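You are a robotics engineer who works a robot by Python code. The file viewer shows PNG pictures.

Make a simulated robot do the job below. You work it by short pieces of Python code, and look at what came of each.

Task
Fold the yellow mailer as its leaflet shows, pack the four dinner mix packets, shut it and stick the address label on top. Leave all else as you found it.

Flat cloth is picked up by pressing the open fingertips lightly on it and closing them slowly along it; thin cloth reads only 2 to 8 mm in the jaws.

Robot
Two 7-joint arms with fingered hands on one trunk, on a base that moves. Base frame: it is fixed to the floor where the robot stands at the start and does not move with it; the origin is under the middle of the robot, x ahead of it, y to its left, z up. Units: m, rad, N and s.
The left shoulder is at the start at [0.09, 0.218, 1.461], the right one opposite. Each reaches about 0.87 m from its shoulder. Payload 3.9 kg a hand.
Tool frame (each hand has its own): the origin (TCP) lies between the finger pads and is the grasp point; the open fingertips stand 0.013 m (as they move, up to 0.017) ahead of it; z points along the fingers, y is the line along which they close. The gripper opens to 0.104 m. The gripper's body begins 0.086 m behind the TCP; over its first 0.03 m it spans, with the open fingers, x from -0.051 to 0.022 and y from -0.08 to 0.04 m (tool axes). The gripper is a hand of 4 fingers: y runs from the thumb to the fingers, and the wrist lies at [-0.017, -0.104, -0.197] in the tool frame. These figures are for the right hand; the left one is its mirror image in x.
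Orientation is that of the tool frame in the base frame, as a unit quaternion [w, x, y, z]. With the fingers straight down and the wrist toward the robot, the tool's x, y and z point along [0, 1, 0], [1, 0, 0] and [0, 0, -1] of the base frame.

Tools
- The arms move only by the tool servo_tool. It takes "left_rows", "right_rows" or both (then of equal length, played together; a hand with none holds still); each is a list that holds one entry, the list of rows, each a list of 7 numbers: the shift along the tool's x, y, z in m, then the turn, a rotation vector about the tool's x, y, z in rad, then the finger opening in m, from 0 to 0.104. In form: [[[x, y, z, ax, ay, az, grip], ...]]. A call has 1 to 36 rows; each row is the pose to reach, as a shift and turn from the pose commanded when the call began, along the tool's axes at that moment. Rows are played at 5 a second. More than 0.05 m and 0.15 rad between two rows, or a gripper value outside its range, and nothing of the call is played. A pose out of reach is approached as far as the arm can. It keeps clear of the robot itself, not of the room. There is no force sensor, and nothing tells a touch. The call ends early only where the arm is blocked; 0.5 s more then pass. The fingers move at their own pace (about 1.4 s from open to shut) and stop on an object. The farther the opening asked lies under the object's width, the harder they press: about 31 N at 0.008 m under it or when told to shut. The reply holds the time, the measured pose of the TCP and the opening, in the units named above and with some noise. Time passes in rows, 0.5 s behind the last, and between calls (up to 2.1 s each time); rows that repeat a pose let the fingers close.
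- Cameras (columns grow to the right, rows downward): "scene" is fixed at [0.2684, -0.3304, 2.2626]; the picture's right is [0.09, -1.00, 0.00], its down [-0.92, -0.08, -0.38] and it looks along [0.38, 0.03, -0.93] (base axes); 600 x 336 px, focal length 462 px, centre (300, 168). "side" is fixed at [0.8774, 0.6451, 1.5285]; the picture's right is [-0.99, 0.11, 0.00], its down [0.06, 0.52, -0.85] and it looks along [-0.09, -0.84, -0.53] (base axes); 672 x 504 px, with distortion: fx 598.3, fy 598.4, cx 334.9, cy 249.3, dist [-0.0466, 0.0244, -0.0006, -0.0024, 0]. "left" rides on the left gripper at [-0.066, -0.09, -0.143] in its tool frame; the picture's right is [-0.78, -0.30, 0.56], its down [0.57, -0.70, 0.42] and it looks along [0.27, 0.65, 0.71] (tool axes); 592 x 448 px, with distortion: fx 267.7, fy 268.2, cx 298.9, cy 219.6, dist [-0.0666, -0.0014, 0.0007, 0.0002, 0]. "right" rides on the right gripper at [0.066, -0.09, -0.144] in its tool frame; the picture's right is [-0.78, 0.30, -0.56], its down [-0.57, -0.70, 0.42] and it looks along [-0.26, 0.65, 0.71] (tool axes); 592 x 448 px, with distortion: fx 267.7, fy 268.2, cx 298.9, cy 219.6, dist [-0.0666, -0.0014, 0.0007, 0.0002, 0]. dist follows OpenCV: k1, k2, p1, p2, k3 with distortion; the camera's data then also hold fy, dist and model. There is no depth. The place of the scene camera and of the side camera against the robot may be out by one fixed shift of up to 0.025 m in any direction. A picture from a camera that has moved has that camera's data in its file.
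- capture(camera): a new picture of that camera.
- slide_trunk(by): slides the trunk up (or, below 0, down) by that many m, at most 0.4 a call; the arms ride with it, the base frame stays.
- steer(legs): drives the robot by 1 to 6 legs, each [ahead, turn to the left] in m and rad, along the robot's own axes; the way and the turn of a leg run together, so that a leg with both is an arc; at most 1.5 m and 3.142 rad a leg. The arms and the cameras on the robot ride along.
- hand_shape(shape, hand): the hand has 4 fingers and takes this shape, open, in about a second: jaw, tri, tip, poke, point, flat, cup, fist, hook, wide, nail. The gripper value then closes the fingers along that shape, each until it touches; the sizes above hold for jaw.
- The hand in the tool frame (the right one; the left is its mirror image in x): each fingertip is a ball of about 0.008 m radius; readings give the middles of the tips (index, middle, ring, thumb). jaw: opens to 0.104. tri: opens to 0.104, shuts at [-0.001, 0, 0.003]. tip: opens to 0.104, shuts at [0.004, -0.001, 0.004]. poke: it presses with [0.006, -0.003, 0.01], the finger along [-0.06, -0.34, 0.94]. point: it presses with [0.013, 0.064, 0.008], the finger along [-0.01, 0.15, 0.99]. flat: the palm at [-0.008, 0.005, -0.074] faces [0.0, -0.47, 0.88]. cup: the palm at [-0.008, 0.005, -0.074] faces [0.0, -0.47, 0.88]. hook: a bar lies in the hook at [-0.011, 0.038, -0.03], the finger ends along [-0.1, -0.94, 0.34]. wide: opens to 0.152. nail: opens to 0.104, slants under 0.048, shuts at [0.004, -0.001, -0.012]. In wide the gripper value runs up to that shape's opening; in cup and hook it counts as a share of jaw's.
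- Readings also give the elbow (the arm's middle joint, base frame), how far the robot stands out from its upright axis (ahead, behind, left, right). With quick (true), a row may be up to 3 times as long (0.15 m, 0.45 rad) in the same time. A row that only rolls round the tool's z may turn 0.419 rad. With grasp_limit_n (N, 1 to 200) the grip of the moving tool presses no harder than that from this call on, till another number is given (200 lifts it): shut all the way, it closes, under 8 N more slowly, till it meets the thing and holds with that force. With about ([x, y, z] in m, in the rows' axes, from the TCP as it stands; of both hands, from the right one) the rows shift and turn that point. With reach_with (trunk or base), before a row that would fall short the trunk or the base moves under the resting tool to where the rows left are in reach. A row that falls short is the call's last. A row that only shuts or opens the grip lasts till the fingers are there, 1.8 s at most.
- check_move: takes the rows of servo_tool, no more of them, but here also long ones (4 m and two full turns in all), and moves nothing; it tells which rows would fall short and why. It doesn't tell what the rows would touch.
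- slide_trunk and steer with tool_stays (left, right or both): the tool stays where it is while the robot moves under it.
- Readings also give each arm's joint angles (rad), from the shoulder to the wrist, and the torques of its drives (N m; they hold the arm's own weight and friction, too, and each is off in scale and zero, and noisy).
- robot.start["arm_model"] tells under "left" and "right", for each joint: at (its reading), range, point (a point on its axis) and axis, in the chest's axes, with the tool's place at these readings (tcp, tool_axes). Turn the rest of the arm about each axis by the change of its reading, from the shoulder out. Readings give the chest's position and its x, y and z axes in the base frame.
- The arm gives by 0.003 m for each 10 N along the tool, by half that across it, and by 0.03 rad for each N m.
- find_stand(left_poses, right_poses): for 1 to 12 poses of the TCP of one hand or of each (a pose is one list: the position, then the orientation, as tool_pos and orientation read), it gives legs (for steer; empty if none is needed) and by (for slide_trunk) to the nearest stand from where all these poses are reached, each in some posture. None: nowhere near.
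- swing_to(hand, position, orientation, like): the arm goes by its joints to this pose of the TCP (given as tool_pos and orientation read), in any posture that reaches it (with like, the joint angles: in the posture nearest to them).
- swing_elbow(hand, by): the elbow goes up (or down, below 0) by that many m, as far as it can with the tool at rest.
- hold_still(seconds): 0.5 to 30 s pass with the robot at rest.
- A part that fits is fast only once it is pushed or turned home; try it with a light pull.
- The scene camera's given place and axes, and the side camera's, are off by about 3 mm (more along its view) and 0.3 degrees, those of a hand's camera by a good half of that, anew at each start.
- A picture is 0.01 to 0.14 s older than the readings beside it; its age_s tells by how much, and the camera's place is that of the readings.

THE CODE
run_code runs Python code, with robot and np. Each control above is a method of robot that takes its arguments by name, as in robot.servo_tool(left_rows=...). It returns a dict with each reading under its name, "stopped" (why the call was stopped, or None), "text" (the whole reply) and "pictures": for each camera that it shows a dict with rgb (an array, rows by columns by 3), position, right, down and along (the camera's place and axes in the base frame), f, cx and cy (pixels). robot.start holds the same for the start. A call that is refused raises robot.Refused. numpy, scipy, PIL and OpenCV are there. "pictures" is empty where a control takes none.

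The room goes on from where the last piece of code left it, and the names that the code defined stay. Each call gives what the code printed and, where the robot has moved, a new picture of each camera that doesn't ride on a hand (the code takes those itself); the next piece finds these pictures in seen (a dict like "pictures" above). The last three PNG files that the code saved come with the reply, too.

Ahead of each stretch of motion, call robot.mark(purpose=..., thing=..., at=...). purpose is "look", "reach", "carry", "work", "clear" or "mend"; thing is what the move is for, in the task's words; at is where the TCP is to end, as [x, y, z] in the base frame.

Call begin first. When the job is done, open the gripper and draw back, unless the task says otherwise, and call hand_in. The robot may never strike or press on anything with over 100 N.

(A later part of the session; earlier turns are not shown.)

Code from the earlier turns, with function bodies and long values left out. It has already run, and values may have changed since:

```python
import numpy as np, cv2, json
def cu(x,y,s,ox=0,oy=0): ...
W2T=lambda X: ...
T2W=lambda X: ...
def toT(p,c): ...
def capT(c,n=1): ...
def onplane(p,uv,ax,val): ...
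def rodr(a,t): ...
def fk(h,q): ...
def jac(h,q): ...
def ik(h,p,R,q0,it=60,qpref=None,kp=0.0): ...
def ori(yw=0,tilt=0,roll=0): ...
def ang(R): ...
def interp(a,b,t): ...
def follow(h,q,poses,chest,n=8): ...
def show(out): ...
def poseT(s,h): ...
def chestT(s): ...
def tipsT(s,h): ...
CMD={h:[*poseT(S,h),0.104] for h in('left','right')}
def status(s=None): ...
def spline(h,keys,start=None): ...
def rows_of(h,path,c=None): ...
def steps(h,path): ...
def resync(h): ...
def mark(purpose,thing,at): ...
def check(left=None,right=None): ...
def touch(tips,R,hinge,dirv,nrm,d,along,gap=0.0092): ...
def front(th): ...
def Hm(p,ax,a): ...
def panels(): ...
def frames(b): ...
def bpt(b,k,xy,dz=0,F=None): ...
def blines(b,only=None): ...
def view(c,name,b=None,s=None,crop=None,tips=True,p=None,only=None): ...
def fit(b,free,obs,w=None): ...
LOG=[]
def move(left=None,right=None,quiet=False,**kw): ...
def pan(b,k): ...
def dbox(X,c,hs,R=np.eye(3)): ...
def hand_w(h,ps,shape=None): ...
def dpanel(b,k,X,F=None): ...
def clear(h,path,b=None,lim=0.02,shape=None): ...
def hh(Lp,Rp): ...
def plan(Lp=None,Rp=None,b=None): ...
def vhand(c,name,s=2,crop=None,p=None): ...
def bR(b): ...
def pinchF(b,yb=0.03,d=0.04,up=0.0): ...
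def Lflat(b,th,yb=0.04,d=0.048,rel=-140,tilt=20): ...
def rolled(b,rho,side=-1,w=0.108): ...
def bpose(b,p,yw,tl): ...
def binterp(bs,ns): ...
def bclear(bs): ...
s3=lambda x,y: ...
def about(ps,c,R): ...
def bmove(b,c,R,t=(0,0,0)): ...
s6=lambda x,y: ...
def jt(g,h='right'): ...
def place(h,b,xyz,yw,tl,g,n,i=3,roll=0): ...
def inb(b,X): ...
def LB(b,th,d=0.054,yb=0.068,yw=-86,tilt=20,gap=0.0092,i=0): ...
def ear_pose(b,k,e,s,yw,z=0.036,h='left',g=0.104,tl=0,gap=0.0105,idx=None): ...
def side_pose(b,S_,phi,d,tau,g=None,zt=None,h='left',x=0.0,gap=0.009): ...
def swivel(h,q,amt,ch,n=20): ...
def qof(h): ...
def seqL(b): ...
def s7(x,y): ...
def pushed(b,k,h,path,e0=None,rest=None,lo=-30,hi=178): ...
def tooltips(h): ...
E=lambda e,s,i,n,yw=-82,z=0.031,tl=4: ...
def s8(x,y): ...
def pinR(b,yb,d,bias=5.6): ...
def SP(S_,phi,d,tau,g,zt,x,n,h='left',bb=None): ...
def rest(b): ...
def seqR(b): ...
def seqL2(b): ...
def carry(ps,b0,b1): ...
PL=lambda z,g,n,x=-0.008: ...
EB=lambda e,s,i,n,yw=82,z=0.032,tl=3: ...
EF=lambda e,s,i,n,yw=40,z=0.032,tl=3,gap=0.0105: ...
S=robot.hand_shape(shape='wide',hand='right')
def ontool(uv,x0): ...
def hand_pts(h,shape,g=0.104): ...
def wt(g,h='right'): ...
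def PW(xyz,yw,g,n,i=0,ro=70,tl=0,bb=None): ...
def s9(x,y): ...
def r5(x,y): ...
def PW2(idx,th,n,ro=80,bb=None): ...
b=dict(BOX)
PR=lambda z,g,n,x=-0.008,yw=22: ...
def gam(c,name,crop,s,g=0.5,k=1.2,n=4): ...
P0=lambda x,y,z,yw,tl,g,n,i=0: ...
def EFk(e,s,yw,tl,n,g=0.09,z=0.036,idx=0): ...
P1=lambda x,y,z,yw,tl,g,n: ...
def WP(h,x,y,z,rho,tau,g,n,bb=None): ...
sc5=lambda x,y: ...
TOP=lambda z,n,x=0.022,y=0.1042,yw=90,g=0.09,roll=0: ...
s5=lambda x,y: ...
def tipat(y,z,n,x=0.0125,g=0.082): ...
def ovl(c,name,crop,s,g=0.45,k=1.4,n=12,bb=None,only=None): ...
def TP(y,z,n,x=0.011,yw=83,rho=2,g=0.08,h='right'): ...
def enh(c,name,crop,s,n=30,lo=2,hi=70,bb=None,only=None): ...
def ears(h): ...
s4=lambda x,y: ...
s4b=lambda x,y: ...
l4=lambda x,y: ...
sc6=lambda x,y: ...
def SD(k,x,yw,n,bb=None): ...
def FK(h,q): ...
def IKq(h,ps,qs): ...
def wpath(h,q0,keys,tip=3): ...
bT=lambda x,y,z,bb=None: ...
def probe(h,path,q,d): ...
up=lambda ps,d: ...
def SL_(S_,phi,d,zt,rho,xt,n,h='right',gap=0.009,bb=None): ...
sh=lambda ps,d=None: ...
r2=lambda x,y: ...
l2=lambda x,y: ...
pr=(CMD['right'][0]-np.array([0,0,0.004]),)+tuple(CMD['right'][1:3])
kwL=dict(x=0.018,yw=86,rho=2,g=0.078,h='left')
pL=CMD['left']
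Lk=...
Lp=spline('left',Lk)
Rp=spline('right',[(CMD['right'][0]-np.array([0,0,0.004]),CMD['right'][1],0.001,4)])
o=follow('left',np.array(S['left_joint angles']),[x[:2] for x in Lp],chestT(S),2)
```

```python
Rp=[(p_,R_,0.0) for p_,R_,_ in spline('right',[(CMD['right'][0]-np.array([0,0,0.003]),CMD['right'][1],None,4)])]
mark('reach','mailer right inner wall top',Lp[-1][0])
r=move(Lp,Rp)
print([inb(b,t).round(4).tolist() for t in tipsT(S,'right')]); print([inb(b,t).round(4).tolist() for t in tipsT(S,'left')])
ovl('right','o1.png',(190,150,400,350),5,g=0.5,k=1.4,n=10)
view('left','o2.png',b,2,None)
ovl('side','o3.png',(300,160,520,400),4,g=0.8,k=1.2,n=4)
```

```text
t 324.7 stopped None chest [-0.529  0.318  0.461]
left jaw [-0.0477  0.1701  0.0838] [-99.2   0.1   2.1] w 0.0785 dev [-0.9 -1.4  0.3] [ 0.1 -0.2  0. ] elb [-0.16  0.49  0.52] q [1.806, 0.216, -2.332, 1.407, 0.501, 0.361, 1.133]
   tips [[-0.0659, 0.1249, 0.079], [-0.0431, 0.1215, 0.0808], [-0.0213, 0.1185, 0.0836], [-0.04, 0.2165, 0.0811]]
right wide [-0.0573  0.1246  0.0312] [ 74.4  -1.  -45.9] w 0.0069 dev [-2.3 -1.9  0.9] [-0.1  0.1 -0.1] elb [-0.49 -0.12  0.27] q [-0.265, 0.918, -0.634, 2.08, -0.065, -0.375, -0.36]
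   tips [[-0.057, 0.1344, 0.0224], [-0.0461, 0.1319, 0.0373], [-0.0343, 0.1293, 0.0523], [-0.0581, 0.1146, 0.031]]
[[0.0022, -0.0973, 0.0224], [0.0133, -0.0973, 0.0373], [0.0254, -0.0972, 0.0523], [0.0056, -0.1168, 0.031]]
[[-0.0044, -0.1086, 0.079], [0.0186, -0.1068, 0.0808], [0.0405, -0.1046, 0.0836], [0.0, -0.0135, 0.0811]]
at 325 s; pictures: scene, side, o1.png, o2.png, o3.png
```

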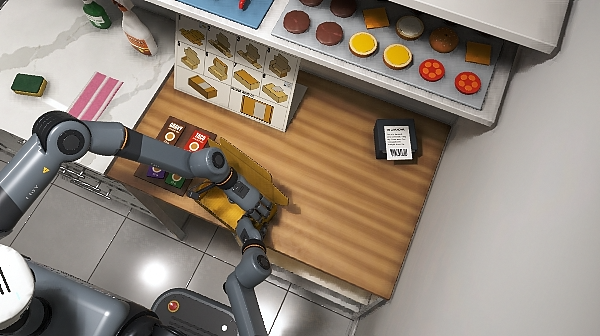

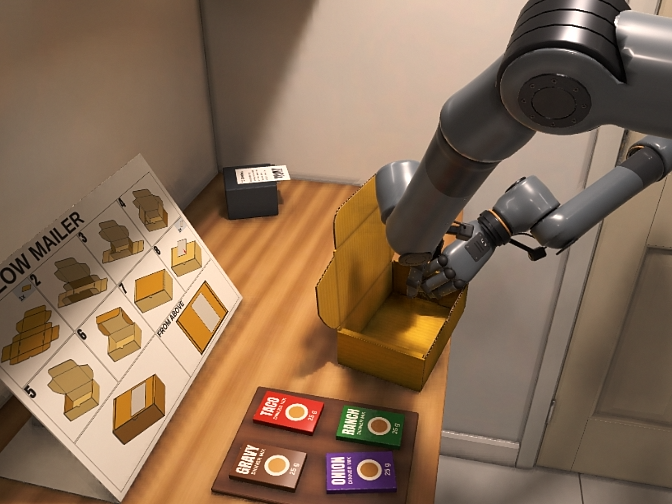

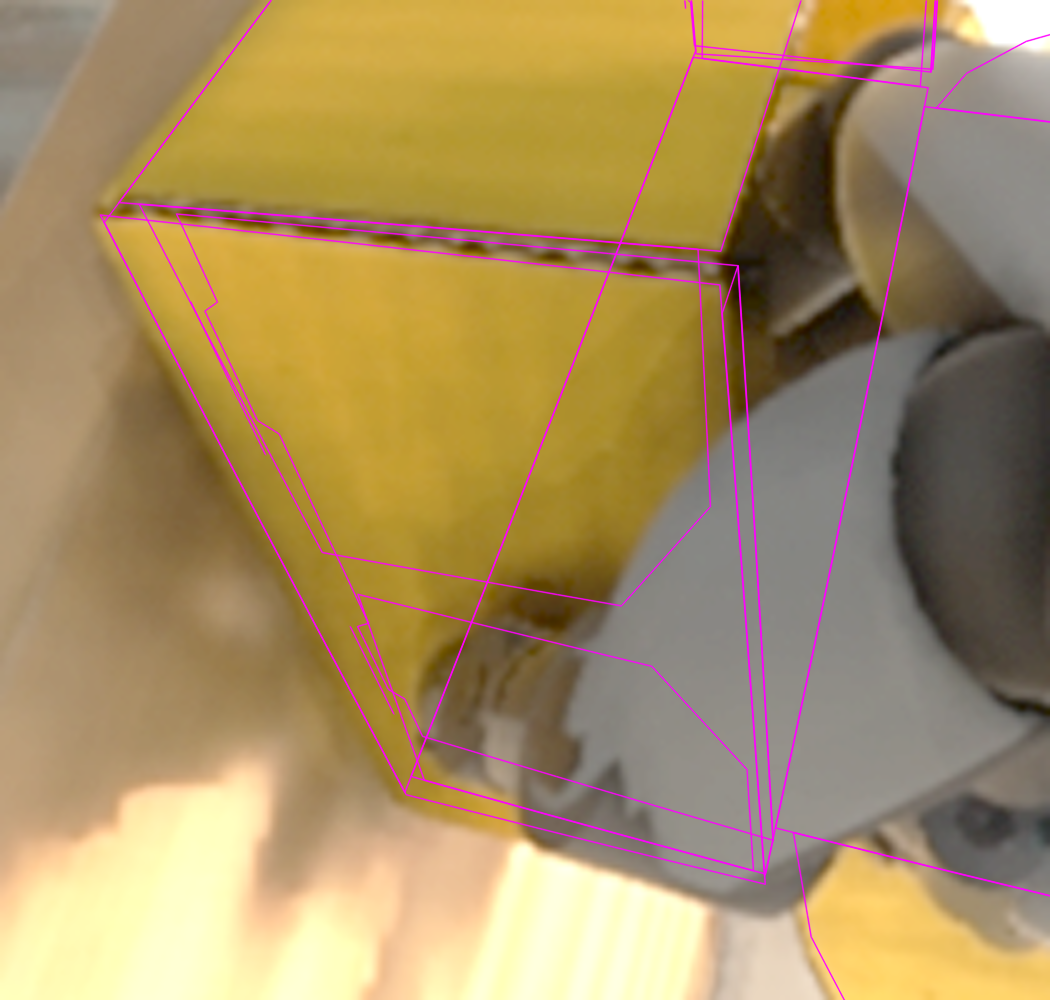

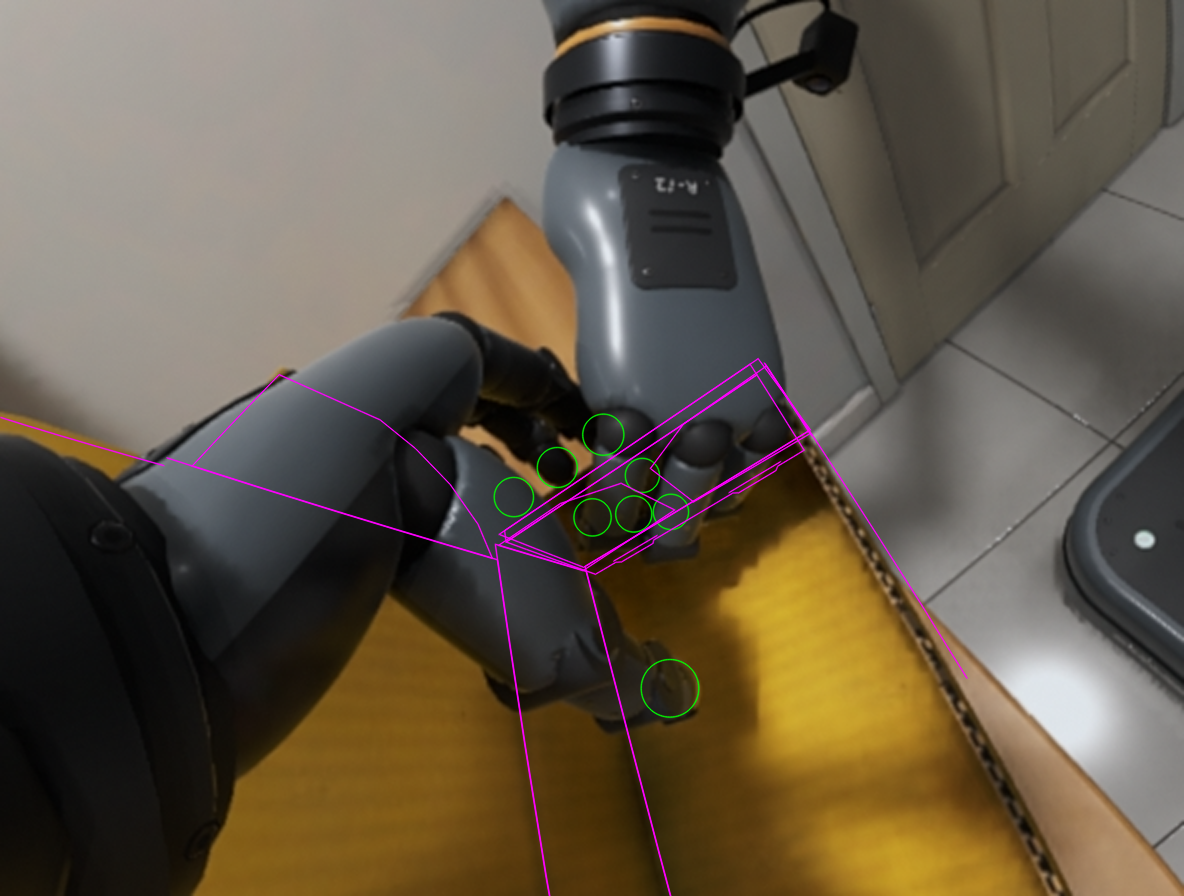

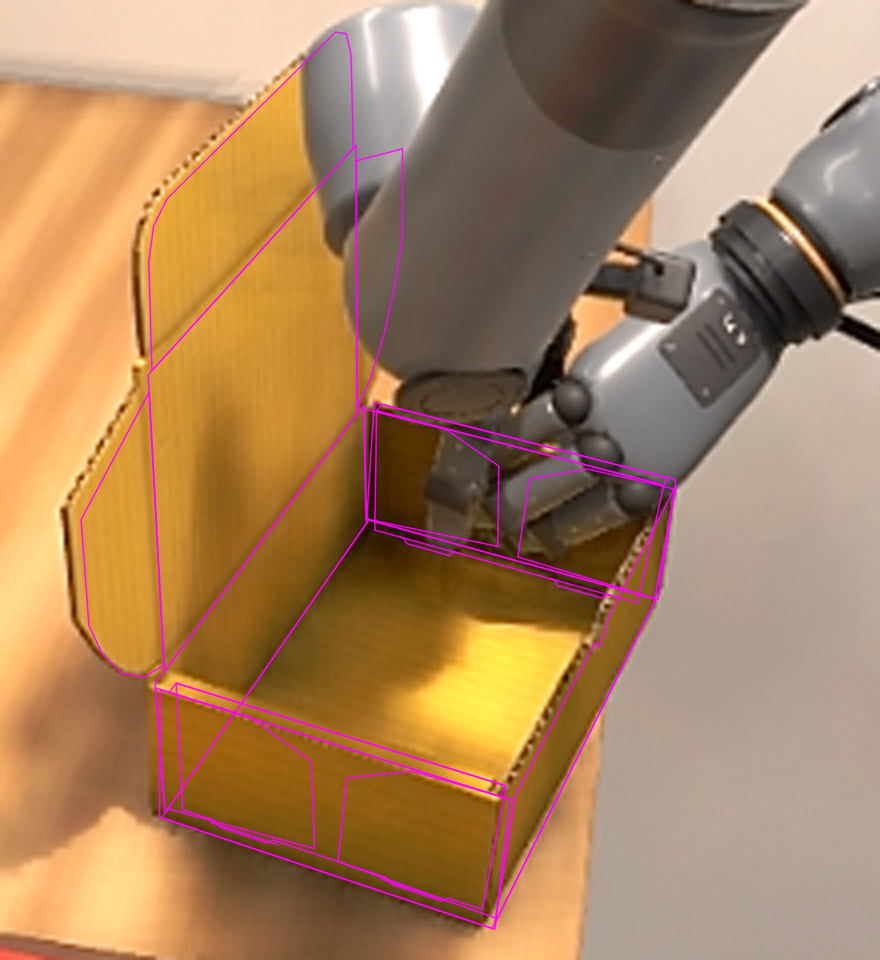

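```python
Lp=spline('left',[TP(0.1025,0.074,2,**kwL),TP(0.100,0.0655,3,**kwL)])
mark('work','mailer right inner wall top',Lp[-1][0])
r=move(Lp,None)
print([inb(b,t).round(4).tolist() for t in tipsT(S,'right')]); print([inb(b,t).round(4).tolist() for t in tipsT(S,'left')])
gam('right','o1.png',(300,160,380,260),9,g=0.45,k=1.6,n=12)
gam('left','o2.png',(220,170,420,300),5,g=0.45,k=1.5,n=12)
```

```text
t 326.2 stopped None chest [-0.529  0.318  0.461]
left jaw [-0.0456  0.1737  0.0779] [-99.1   1.4   2.5] w 0.0784 dev [ 0.1 -2.7  8.9] [-1.3 -0.3  0.1] elb [-0.16  0.5   0.5 ] q [1.765, 0.23, -2.318, 1.391, 0.496, 0.363, 1.1]
   tips [[-0.0638, 0.1284, 0.0742], [-0.043, 0.1248, 0.0769], [-0.0192, 0.1222, 0.079], [-0.038, 0.22, 0.0741]]
right wide [-0.0575  0.1246  0.0309] [ 74.4  -1.  -45.9] w 0.0068 dev [-2.5 -1.8  0.6] [-0.1  0.1 -0.1] elb [-0.49 -0.12  0.27] q [-0.262, 0.918, -0.635, 2.077, -0.065, -0.375, -0.36]
   tips [[-0.0572, 0.1345, 0.0221], [-0.0464, 0.1319, 0.037], [-0.0346, 0.1293, 0.052], [-0.0583, 0.1147, 0.0307]]
[[0.0019, -0.0973, 0.0221], [0.0131, -0.0973, 0.037], [0.0252, -0.0972, 0.052], [0.0054, -0.1168, 0.0307]]
[[-0.0031, -0.1048, 0.0742], [0.018, -0.1035, 0.0769], [0.0418, -0.1006, 0.079], [0.0012, -0.0097, 0.0741]]
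at 326 s; pictures: scene, side, o1.png, o2.png
```

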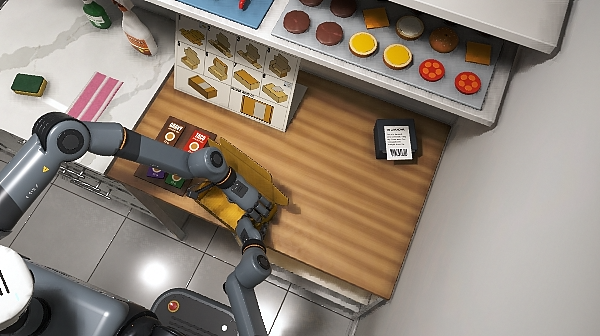

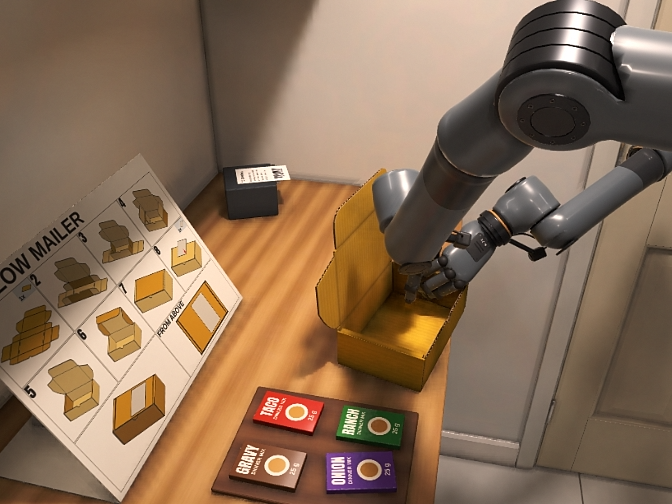

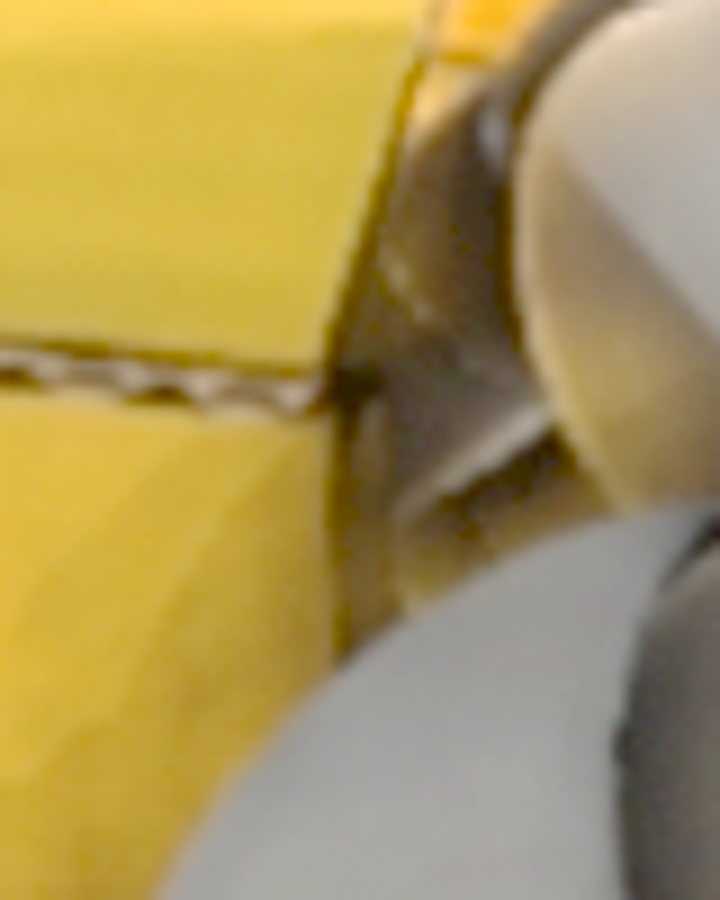

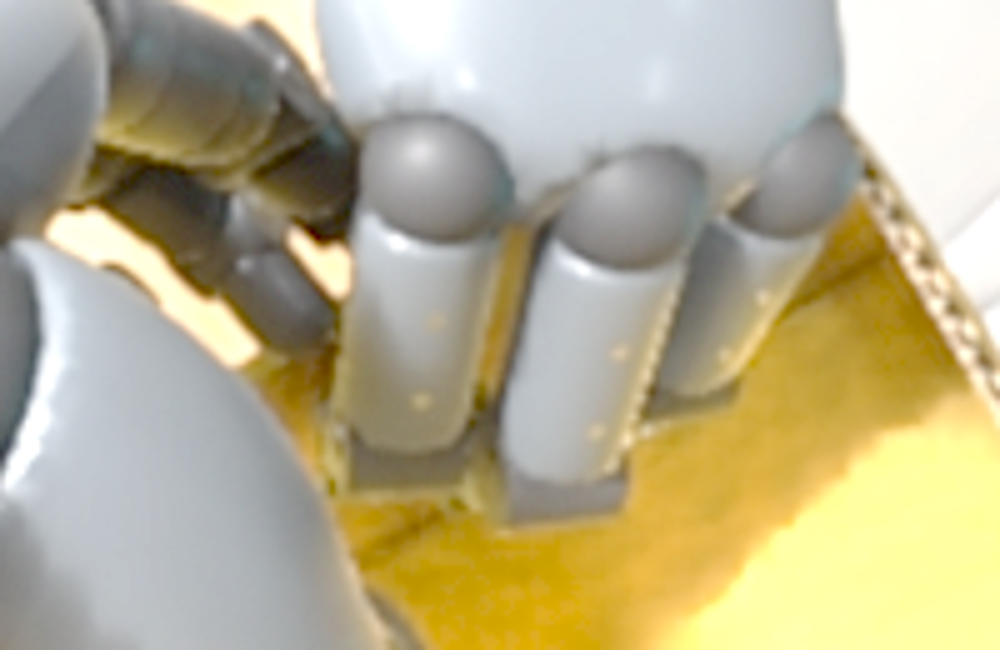

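```python
kwL['rho']=-1.0
Lp=spline('left',[TP(0.0975,0.0575,4,**kwL)])
clear('left',Lp,b)
r=move(Lp,None)
print([inb(b,t).round(4).tolist() for t in tipsT(S,'right')]); print([inb(b,t).round(4).tolist() for t in tipsT(S,'left')])
gam('right','o1.png',(300,160,380,260),9,g=0.45,k=1.6,n=12)
gam('left','o2.png',(220,170,420,300),5,g=0.45,k=1.5,n=12)
```

```text
left near: eFR 2mm(itip@3), eBR -2mm(mtip@2), SR -2mm(itip@0), rR -8mm(itip@0), IR -8mm(itip@0), tuck 12mm(wrist@3), wR 19mm(rpip@3)
t 327.5 stopped None chest [-0.532  0.319  0.464]
left jaw [-0.0444  0.1742  0.0763] [-99.3   2.5   0. ] w 0.0779 dev [ 0.5 -4.6 14.6] [-2.7 -0.6 -0.1] elb [-0.16  0.5   0.49] q [1.712, 0.229, -2.302, 1.311, 0.396, 0.438, 1.189]
   tips [[-0.0622, 0.1301, 0.0744], [-0.0421, 0.1253, 0.0758], [-0.0182, 0.1225, 0.0768], [-0.0367, 0.2204, 0.0716]]
right wide [-0.0578  0.1249  0.0308] [ 74.5  -1.2 -46.1] w 0.0069 dev [-2.8 -1.6  0.5] [-0.4  0.  -0.1] elb [-0.49 -0.12  0.28] q [-0.26, 0.911, -0.637, 2.065, -0.066, -0.37, -0.361]
   tips [[-0.0575, 0.1346, 0.022], [-0.0467, 0.1322, 0.0368], [-0.0349, 0.1296, 0.0519], [-0.0586, 0.1149, 0.0307]]
[[0.0016, -0.0972, 0.022], [0.0127, -0.0972, 0.0368], [0.0248, -0.0969, 0.0519], [0.0051, -0.1167, 0.0307]]
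[[-0.0019, -0.1028, 0.0744], [0.0188, -0.1028, 0.0758], [0.0426, -0.1, 0.0768], [0.0023, -0.009, 0.0716]]
at 328 s; pictures: scene, side, o1.png, o2.png
```

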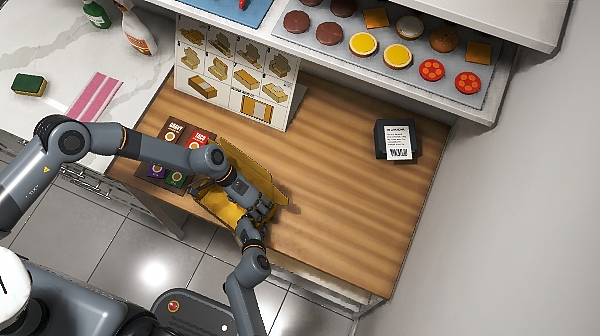

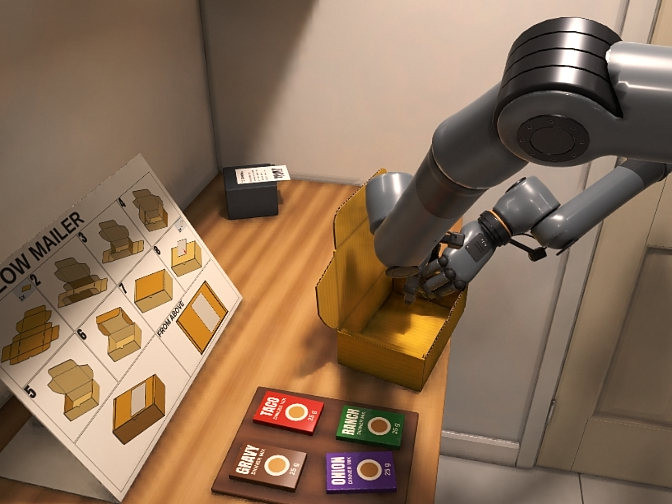

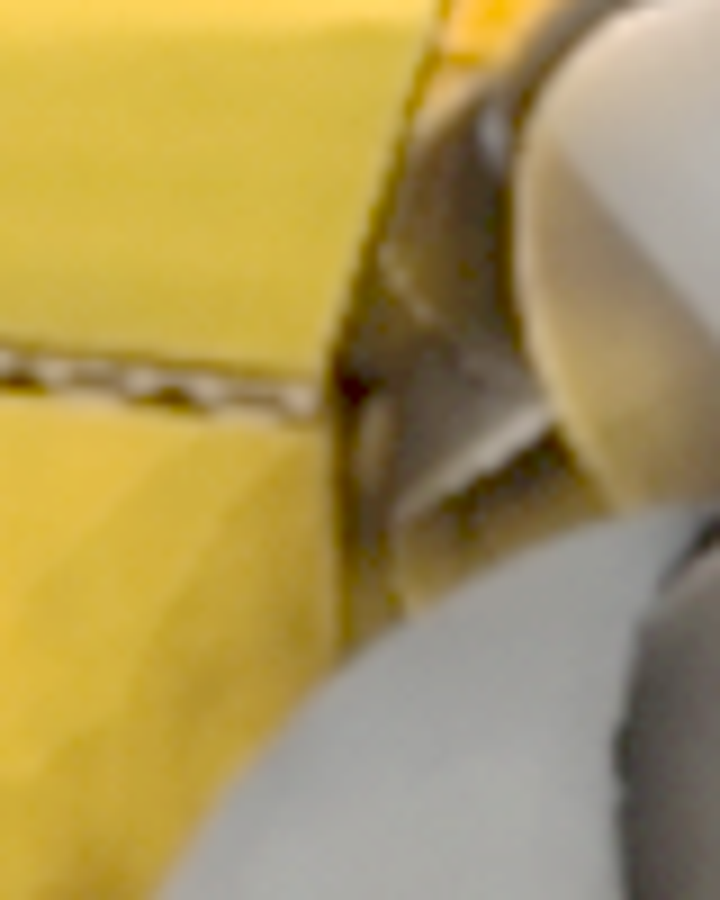

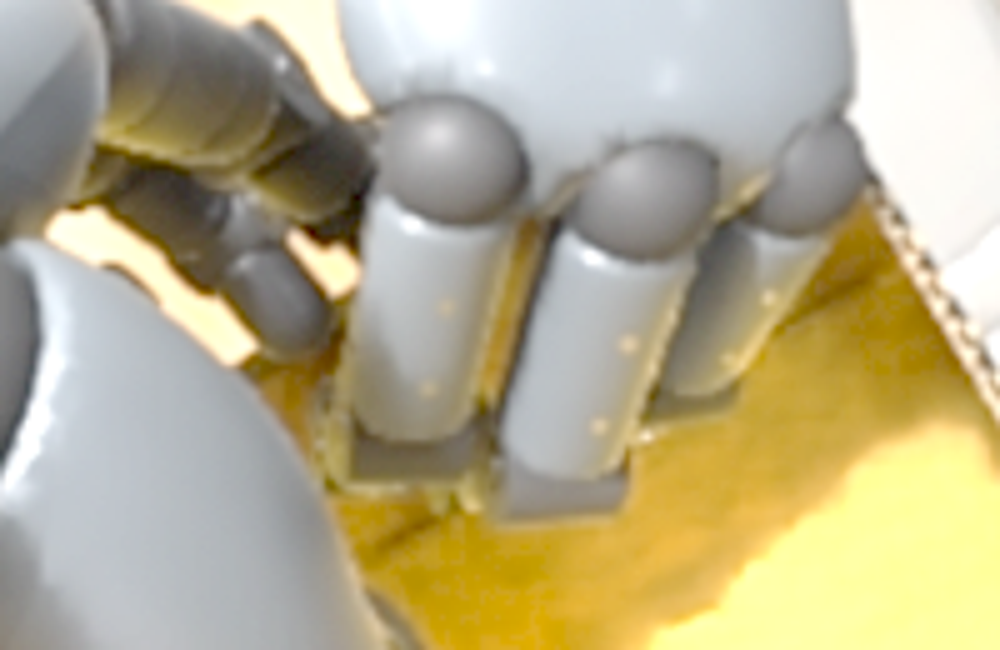

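```python
print([(round(l[0]['clock'],1),round(l[1]['left'][2],4),l[0]['left_width']) for l in LOG[-16:-7]])
p,R,g=CMD['right'][:3]
r=move(None,[(p,R,0.0075)]*2)
print([inb(b,t).round(4).tolist() for t in tipsT(S,'right')]); print([inb(b,t).round(4).tolist() for t in tipsT(S,'left')])
gam('right','o1.png',(300,160,380,260),9,g=0.45,k=1.6,n=12)
gam('left','o2.png',(220,170,420,300),5,g=0.45,k=1.5,n=12)
```

```text
[(276.5, 0.025, 0.025), (279.4, 0.002, 0.0104), (287.2, 0.002, 0.0093), (291.6, 0.002, 0.0092), (294.2, 0.002, 0.0091), (296.5, 0.001, 0.0075), (298.8, 0.024, 0.0231), (301.7, 0.024, 0.0231), (304.2, 0.056, 0.0554)]
t 329.2 stopped None chest [-0.531  0.319  0.464]
left jaw [-0.0452  0.1737  0.075 ] [-99.1   2.4  -0.1] w 0.0779 dev [-0.3 -5.1 13.3] [-2.6 -0.5  0.1] elb [-0.16  0.5   0.49] q [1.712, 0.223, -2.307, 1.306, 0.4, 0.44, 1.196]
   tips [[-0.0628, 0.1295, 0.0731], [-0.0424, 0.1255, 0.0726], [-0.0188, 0.1222, 0.0754], [-0.0377, 0.22, 0.0703]]
right wide [-0.0573  0.1245  0.0316] [ 74.5  -0.9 -46. ] w 0.0076 dev [-2.2 -2.   1.3] [-0.1  0.  -0.1] elb [-0.49 -0.12  0.27] q [-0.262, 0.909, -0.635, 2.063, -0.068, -0.367, -0.363]
   tips [[-0.0568, 0.1352, 0.0226], [-0.0452, 0.1341, 0.0374], [-0.0338, 0.131, 0.053], [-0.0592, 0.1125, 0.0318]]
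[[0.0022, -0.0965, 0.0226], [0.0137, -0.0949, 0.0374], [0.0255, -0.0954, 0.053], [0.0051, -0.1192, 0.0318]]
[[-0.0024, -0.1034, 0.0731], [0.0184, -0.1026, 0.0726], [0.0422, -0.1005, 0.0754], [0.0014, -0.0096, 0.0703]]
at 329 s; pictures: scene, side, o1.png, o2.png
```

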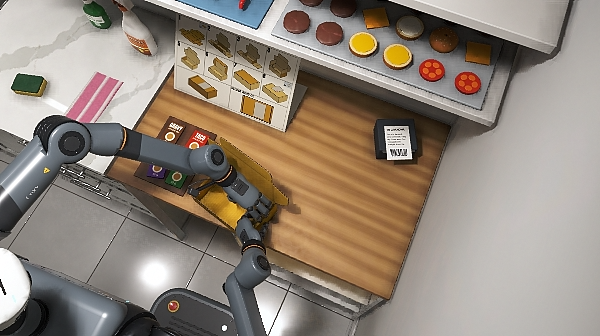

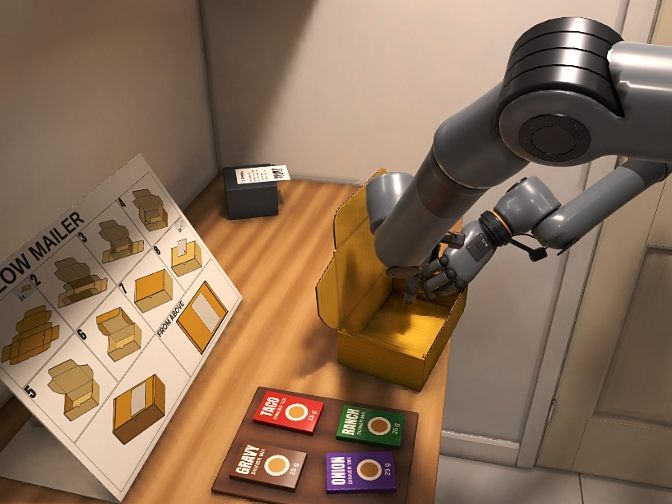

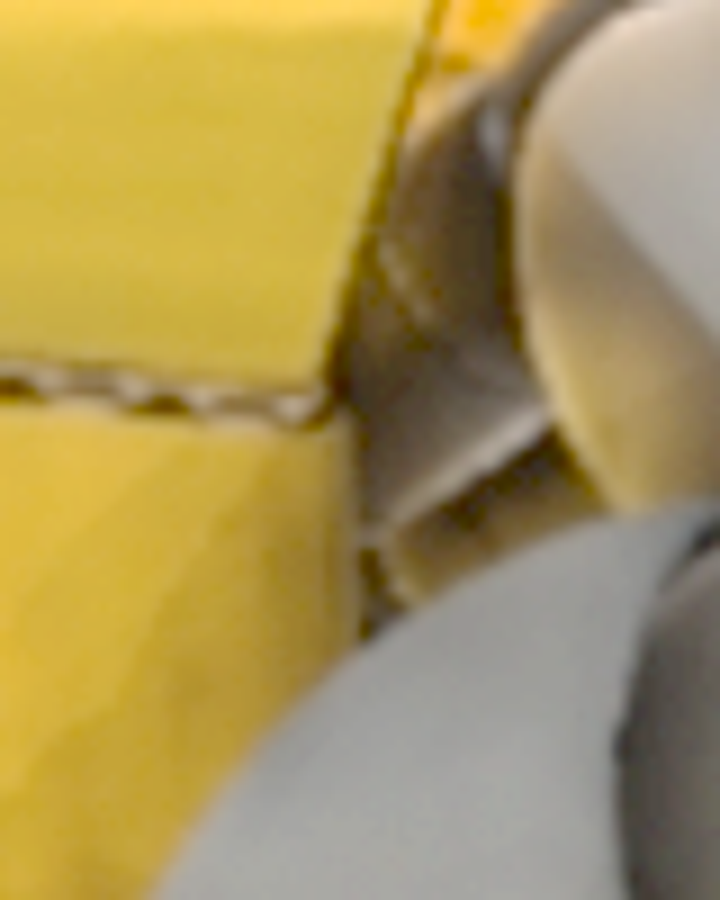

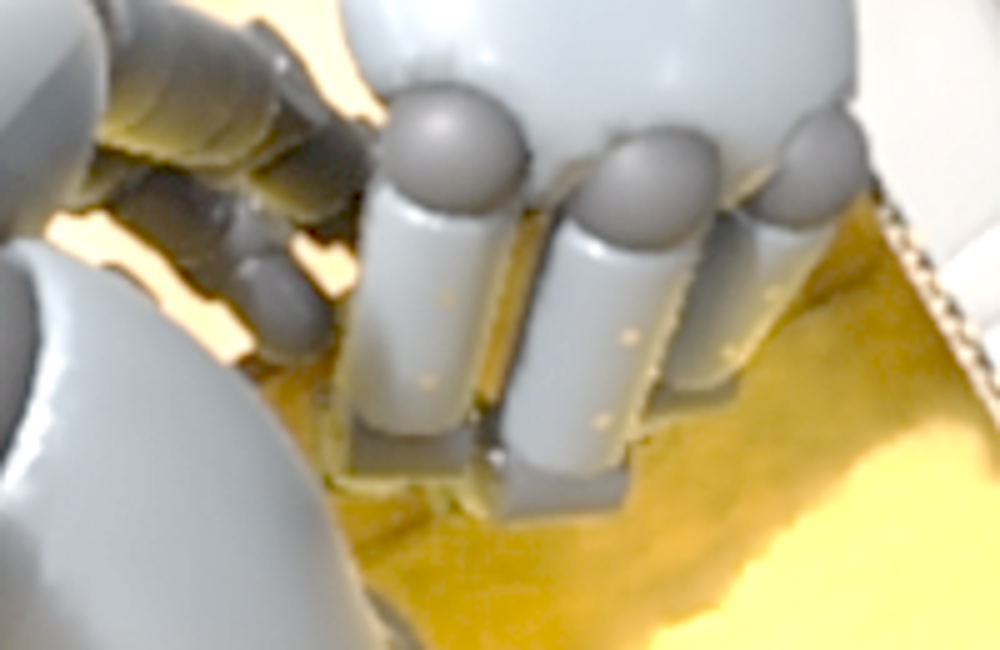

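```python
p,R,g=CMD['right'][:3]
r=move(None,[(p,R,0.0)]*2,quiet=True)
print(S['right_width'],[inb(b,t).round(4).tolist() for t in tipsT(S,'left')])
Rp=spline('right',[(p+np.array([0,0,0.003]),R,0.026,3)])
Lp=[CMD['left'][:3]]*2+spline('left',[TP(0.100,0.0665,2,**kwL),TP(0.104,0.08,2,**kwL),TP(0.103,0.105,2,**kwL)])
mark('clear','mailer right inner wall',Lp[-1][0])
r=move(Lp,Rp)
gam('right','o1.png',(190,150,400,350),5,g=0.5,k=1.4,n=10)
gam('left','o2.png',(220,170,440,340),5,g=0.45,k=1.5,n=12)
gam('side','o3.png',(370,220,490,330),8,g=0.6,k=1.2,n=8)
```

```text
0.0052 [[-0.0023, -0.1035, 0.0731], [0.0185, -0.1027, 0.0726], [0.0422, -0.1006, 0.0754], [0.0015, -0.0097, 0.0703]]
t 332.8 stopped None chest [-0.528  0.318  0.463]
left jaw [-0.0459  0.1736  0.1092] [-99.1  -0.1  -0.9] w 0.0778 dev [ 0.3  0.2 -0. ] [ 0.  -0.1  0.1] elb [-0.16  0.5   0.52] q [1.796, 0.265, -2.274, 1.351, 0.232, 0.464, 1.396]
   tips [[-0.0635, 0.1295, 0.1053], [-0.0431, 0.1255, 0.1046], [-0.0195, 0.1221, 0.1071], [-0.0384, 0.22, 0.1066]]
right wide [-0.0566  0.127   0.0335] [ 74.4  -1.  -46. ] w 0.0269 dev [-1.6  0.5  0.2] [-0.2  0.  -0.1] elb [-0.49 -0.12  0.28] q [-0.264, 0.922, -0.634, 2.084, -0.068, -0.379, -0.354]
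   tips [[-0.0538, 0.1478, 0.0241], [-0.041, 0.1437, 0.0384], [-0.0294, 0.142, 0.0554], [-0.0611, 0.1054, 0.0314]]
at 333 s; pictures: scene, side, o1.png, o2.png, o3.png
```

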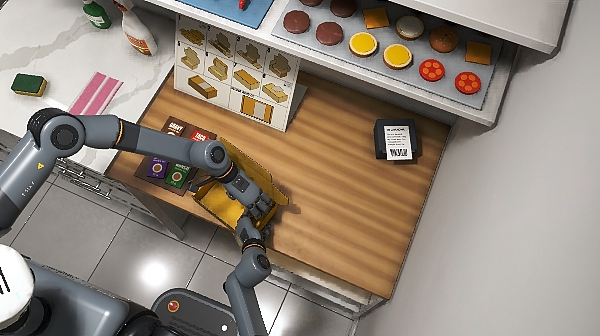

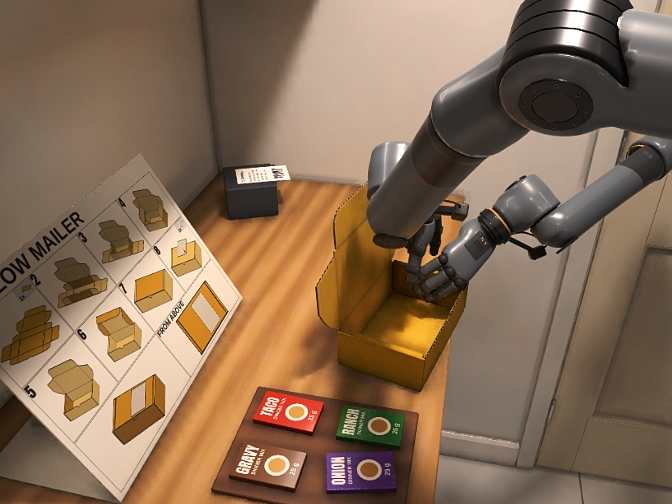

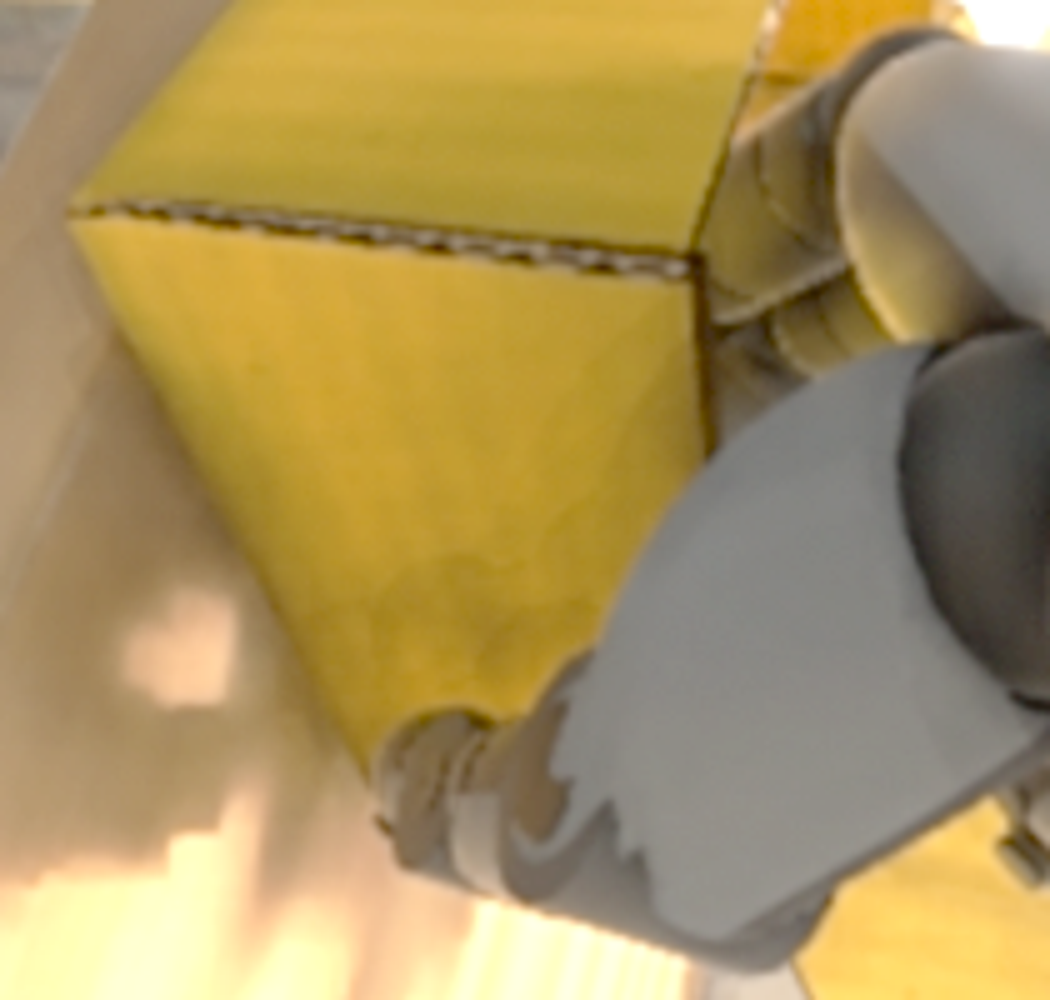

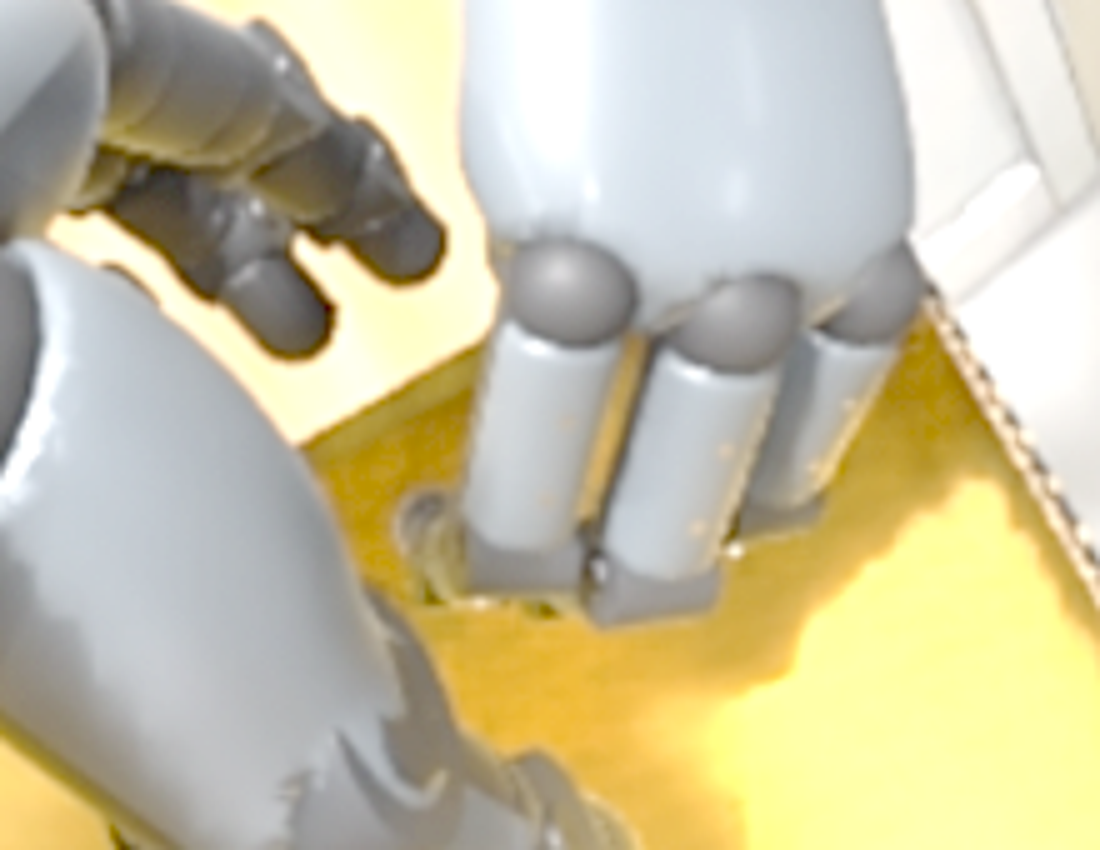

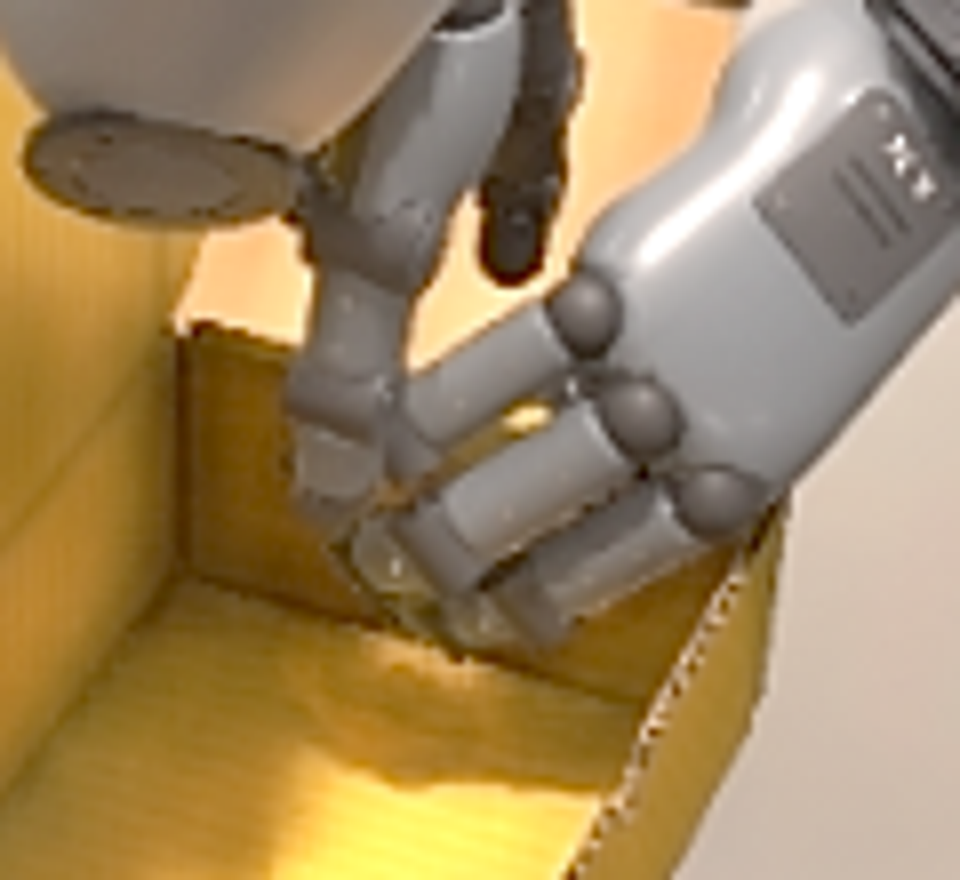

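```python
b.update(rR=90,IR=90)
ovl('side','o1.png',(300,160,520,400),4,g=0.8,k=1.2,n=4)
ovl('scene','o2.png',(180,130,330,280),6,g=0.8,k=1.1,n=4)
ovl('right','o3.png',(190,30,592,448),2,g=0.5,k=1.4,n=6)
for g in (0.0,0.02,0.05,0.104): print(g,[(n,np.round(p,3).tolist(),r) for n,p,r in hand_pts('right','jaw',g)])
```

```text
0.0 [('itip', [0.007, 0.008, 0.004], 0.008), ('id', [0.01, 0.025, -0.016], 0.009), ('ipip', [0.012, 0.042, -0.036], 0.0105), ('ip', [0.012, 0.032, -0.057], 0.0095), ('imcp', [0.012, 0.022, -0.078], 0.012), ('mtip', [-0.011, 0.008, 0.004], 0.008), ('md', [-0.011, 0.025, -0.016], 0.009), ('mpip', [-0.011, 0.042, -0.036], 0.0105), ('mp', [-0.011, 0.035, -0.057], 0.0095), ('mmcp', [-0.011, 0.028, -0.078], 0.012), ('rtip', [-0.03, 0.008, 0.0], 0.008), ('rd', [-0.032, 0.025, -0.018], 0.009), ('rpip', [-0.034, 0.042, -0.036], 0.0105), ('rp', [-0.034, 0.032, -0.057], 0.0095), ('rmcp', [-0.033, 0.022, -0.078], 0.012), ('ttip', [0.0, -0.008, 0.003], 0.008), ('td', [0.0, -0.025, -0.017], 0.01), ('tm', [0.0, -0.042, -0.037], 0.012), ('tp', [0.0, -0.038, -0.064], 0.017), ('tb', [0.0, -0.03, -0.09], 0.02), ('palm', [0.003, -0.003, -0.092], 0.018), ('palm', [0.003, -0.03, -0.11], 0.023), ('palm', [-0.028, -0.003, -0.092], 0.018), ('palm', [-0.028, -0.03, -0.11], 0.023), ('flange', [-0.017, -0.062, -0.14], 0.038), ('wrist', [-0.017, -0.104, -0.197], 0.052), ('cam', [0.069, -0.097, -0.151], 0.018), ('cam', [0.03, -0.085, -0.15], 0.012)]
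0.02 [('itip', [0.008, 0.018, 0.004], 0.008), ('id', [0.01, 0.032, -0.017], 0.009), ('ipip', [0.012, 0.046, -0.038], 0.0105), ('ip', [0.012, 0.034, -0.058], 0.0095), ('imcp', [0.012, 0.022, -0.078], 0.012), ('mtip', [-0.011, 0.018, 0.004], 0.008), ('md', [-0.011, 0.032, -0.017], 0.009), ('mpip', [-0.011, 0.046, -0.038], 0.0105), ('mp', [-0.011, 0.037, -0.058], 0.0095), ('mmcp', [-0.011, 0.028, -0.078], 0.012), ('rtip', [-0.031, 0.018, 0.0], 0.008), ('rd', [-0.032, 0.032, -0.019], 0.009), ('rpip', [-0.034, 0.046, -0.038], 0.0105), ('rp', [-0.034, 0.034, -0.058], 0.0095), ('rmcp', [-0.033, 0.022, -0.078], 0.012), ('ttip', [0.0, -0.018, 0.003], 0.008), ('td', [0.0, -0.031, -0.017], 0.01), ('tm', [0.0, -0.044, -0.037], 0.012), ('tp', [0.0, -0.039, -0.064], 0.017), ('tb', [0.0, -0.03, -0.09], 0.02), ('palm', [0.003, -0.003, -0.092], 0.018), ('palm', [0.003, -0.03, -0.11], 0.023), ('palm', [-0.028, -0.003, -0.092], 0.018), ('palm', [-0.028, -0.03, -0.11], 0.023), ('flange', [-0.017, -0.062, -0.14], 0.038), ('wrist', [-0.017, -0.104, -0.197], 0.052), ('cam', [0.069, -0.097, -0.151], 0.018), ('cam', [0.03, -0.085, -0.15], 0.012)]
0.05 [('itip', [0.009, 0.033, 0.004], 0.008), ('id', [0.011, 0.042, -0.018], 0.009), ('ipip', [0.012, 0.052, -0.04], 0.0105), ('ip', [0.012, 0.037, -0.059], 0.0095), ('imcp', [0.012, 0.022, -0.078], 0.012), ('mtip', [-0.011, 0.033, 0.004], 0.008), ('md', [-0.011, 0.042, -0.018], 0.009), ('mpip', [-0.011, 0.052, -0.04], 0.0105), ('mp', [-0.011, 0.04, -0.059], 0.0095), ('mmcp', [-0.011, 0.028, -0.078], 0.012), ('rtip', [-0.032, 0.033, 0.0], 0.008), ('rd', [-0.033, 0.042, -0.02], 0.009), ('rpip', [-0.034, 0.052, -0.04], 0.0105), ('rp', [-0.034, 0.037, -0.059], 0.0095), ('rmcp', [-0.033, 0.022, -0.078], 0.012), ('ttip', [0.0, -0.033, 0.002], 0.008), ('td',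 [0.0, -0.04, -0.017], 0.01), ('tm', [0.0, -0.048, -0.037], 0.012), ('tp', [0.0, -0.04, -0.064], 0.017), ('tb', [0.0, -0.03, -0.09], 0.02), ('palm', [0.003, -0.003, -0.092], 0.018), ('palm', [0.003, -0.03, -0.11], 0.023), ('palm', [-0.028, -0.003, -0.092], 0.018), ('palm', [-0.028, -0.03, -0.11], 0.023), ('flange', [-0.017, -0.062, -0.14], 0.038), ('wrist', [-0.017, -0.104, -0.197], 0.052), ('cam', [0.069, -0.097, -0.151], 0.018), ('cam', [0.03, -0.085, -0.15], 0.012)]
0.104 [('itip', [0.012, 0.06, 0.004], 0.008), ('id', [0.012, 0.061, -0.02], 0.009), ('ipip', [0.012, 0.062, -0.044], 0.0105), ('ip', [0.012, 0.042, -0.061], 0.0095), ('imcp', [0.012, 0.022, -0.078], 0.012), ('mtip', [-0.011, 0.06, 0.004], 0.008), ('md', [-0.011, 0.061, -0.02], 0.009), ('mpip', [-0.011, 0.062, -0.044], 0.0105), ('mp', [-0.011, 0.045, -0.061], 0.0095), ('mmcp', [-0.011, 0.028, -0.078], 0.012), ('rtip', [-0.035, 0.06, 0.0], 0.008), ('rd', [-0.034, 0.061, -0.022], 0.009), ('rpip', [-0.034, 0.062, -0.044], 0.0105), ('rp', [-0.034, 0.042, -0.061], 0.0095), ('rmcp', [-0.033, 0.022, -0.078], 0.012), ('ttip', [0.0, -0.06, 0.001], 0.008), ('td', [0.0, -0.057, -0.018], 0.01), ('tm', [0.0, -0.054, -0.037], 0.012), ('tp', [0.0, -0.044, -0.064], 0.017), ('tb', [0.0, -0.03, -0.09], 0.02), ('palm', [0.003, -0.003, -0.092], 0.018), ('palm', [0.003, -0.03, -0.11], 0.023), ('palm', [-0.028, -0.003, -0.092], 0.018), ('palm', [-0.028, -0.03, -0.11], 0.023), ('flange', [-0.017, -0.062, -0.14], 0.038), ('wrist', [-0.017, -0.104, -0.197], 0.052), ('cam', [0.069, -0.097, -0.151], 0.018), ('cam', [0.03, -0.085, -0.15], 0.012)]
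at 333 s; pictures: o1.png, o2.png, o3.png
```

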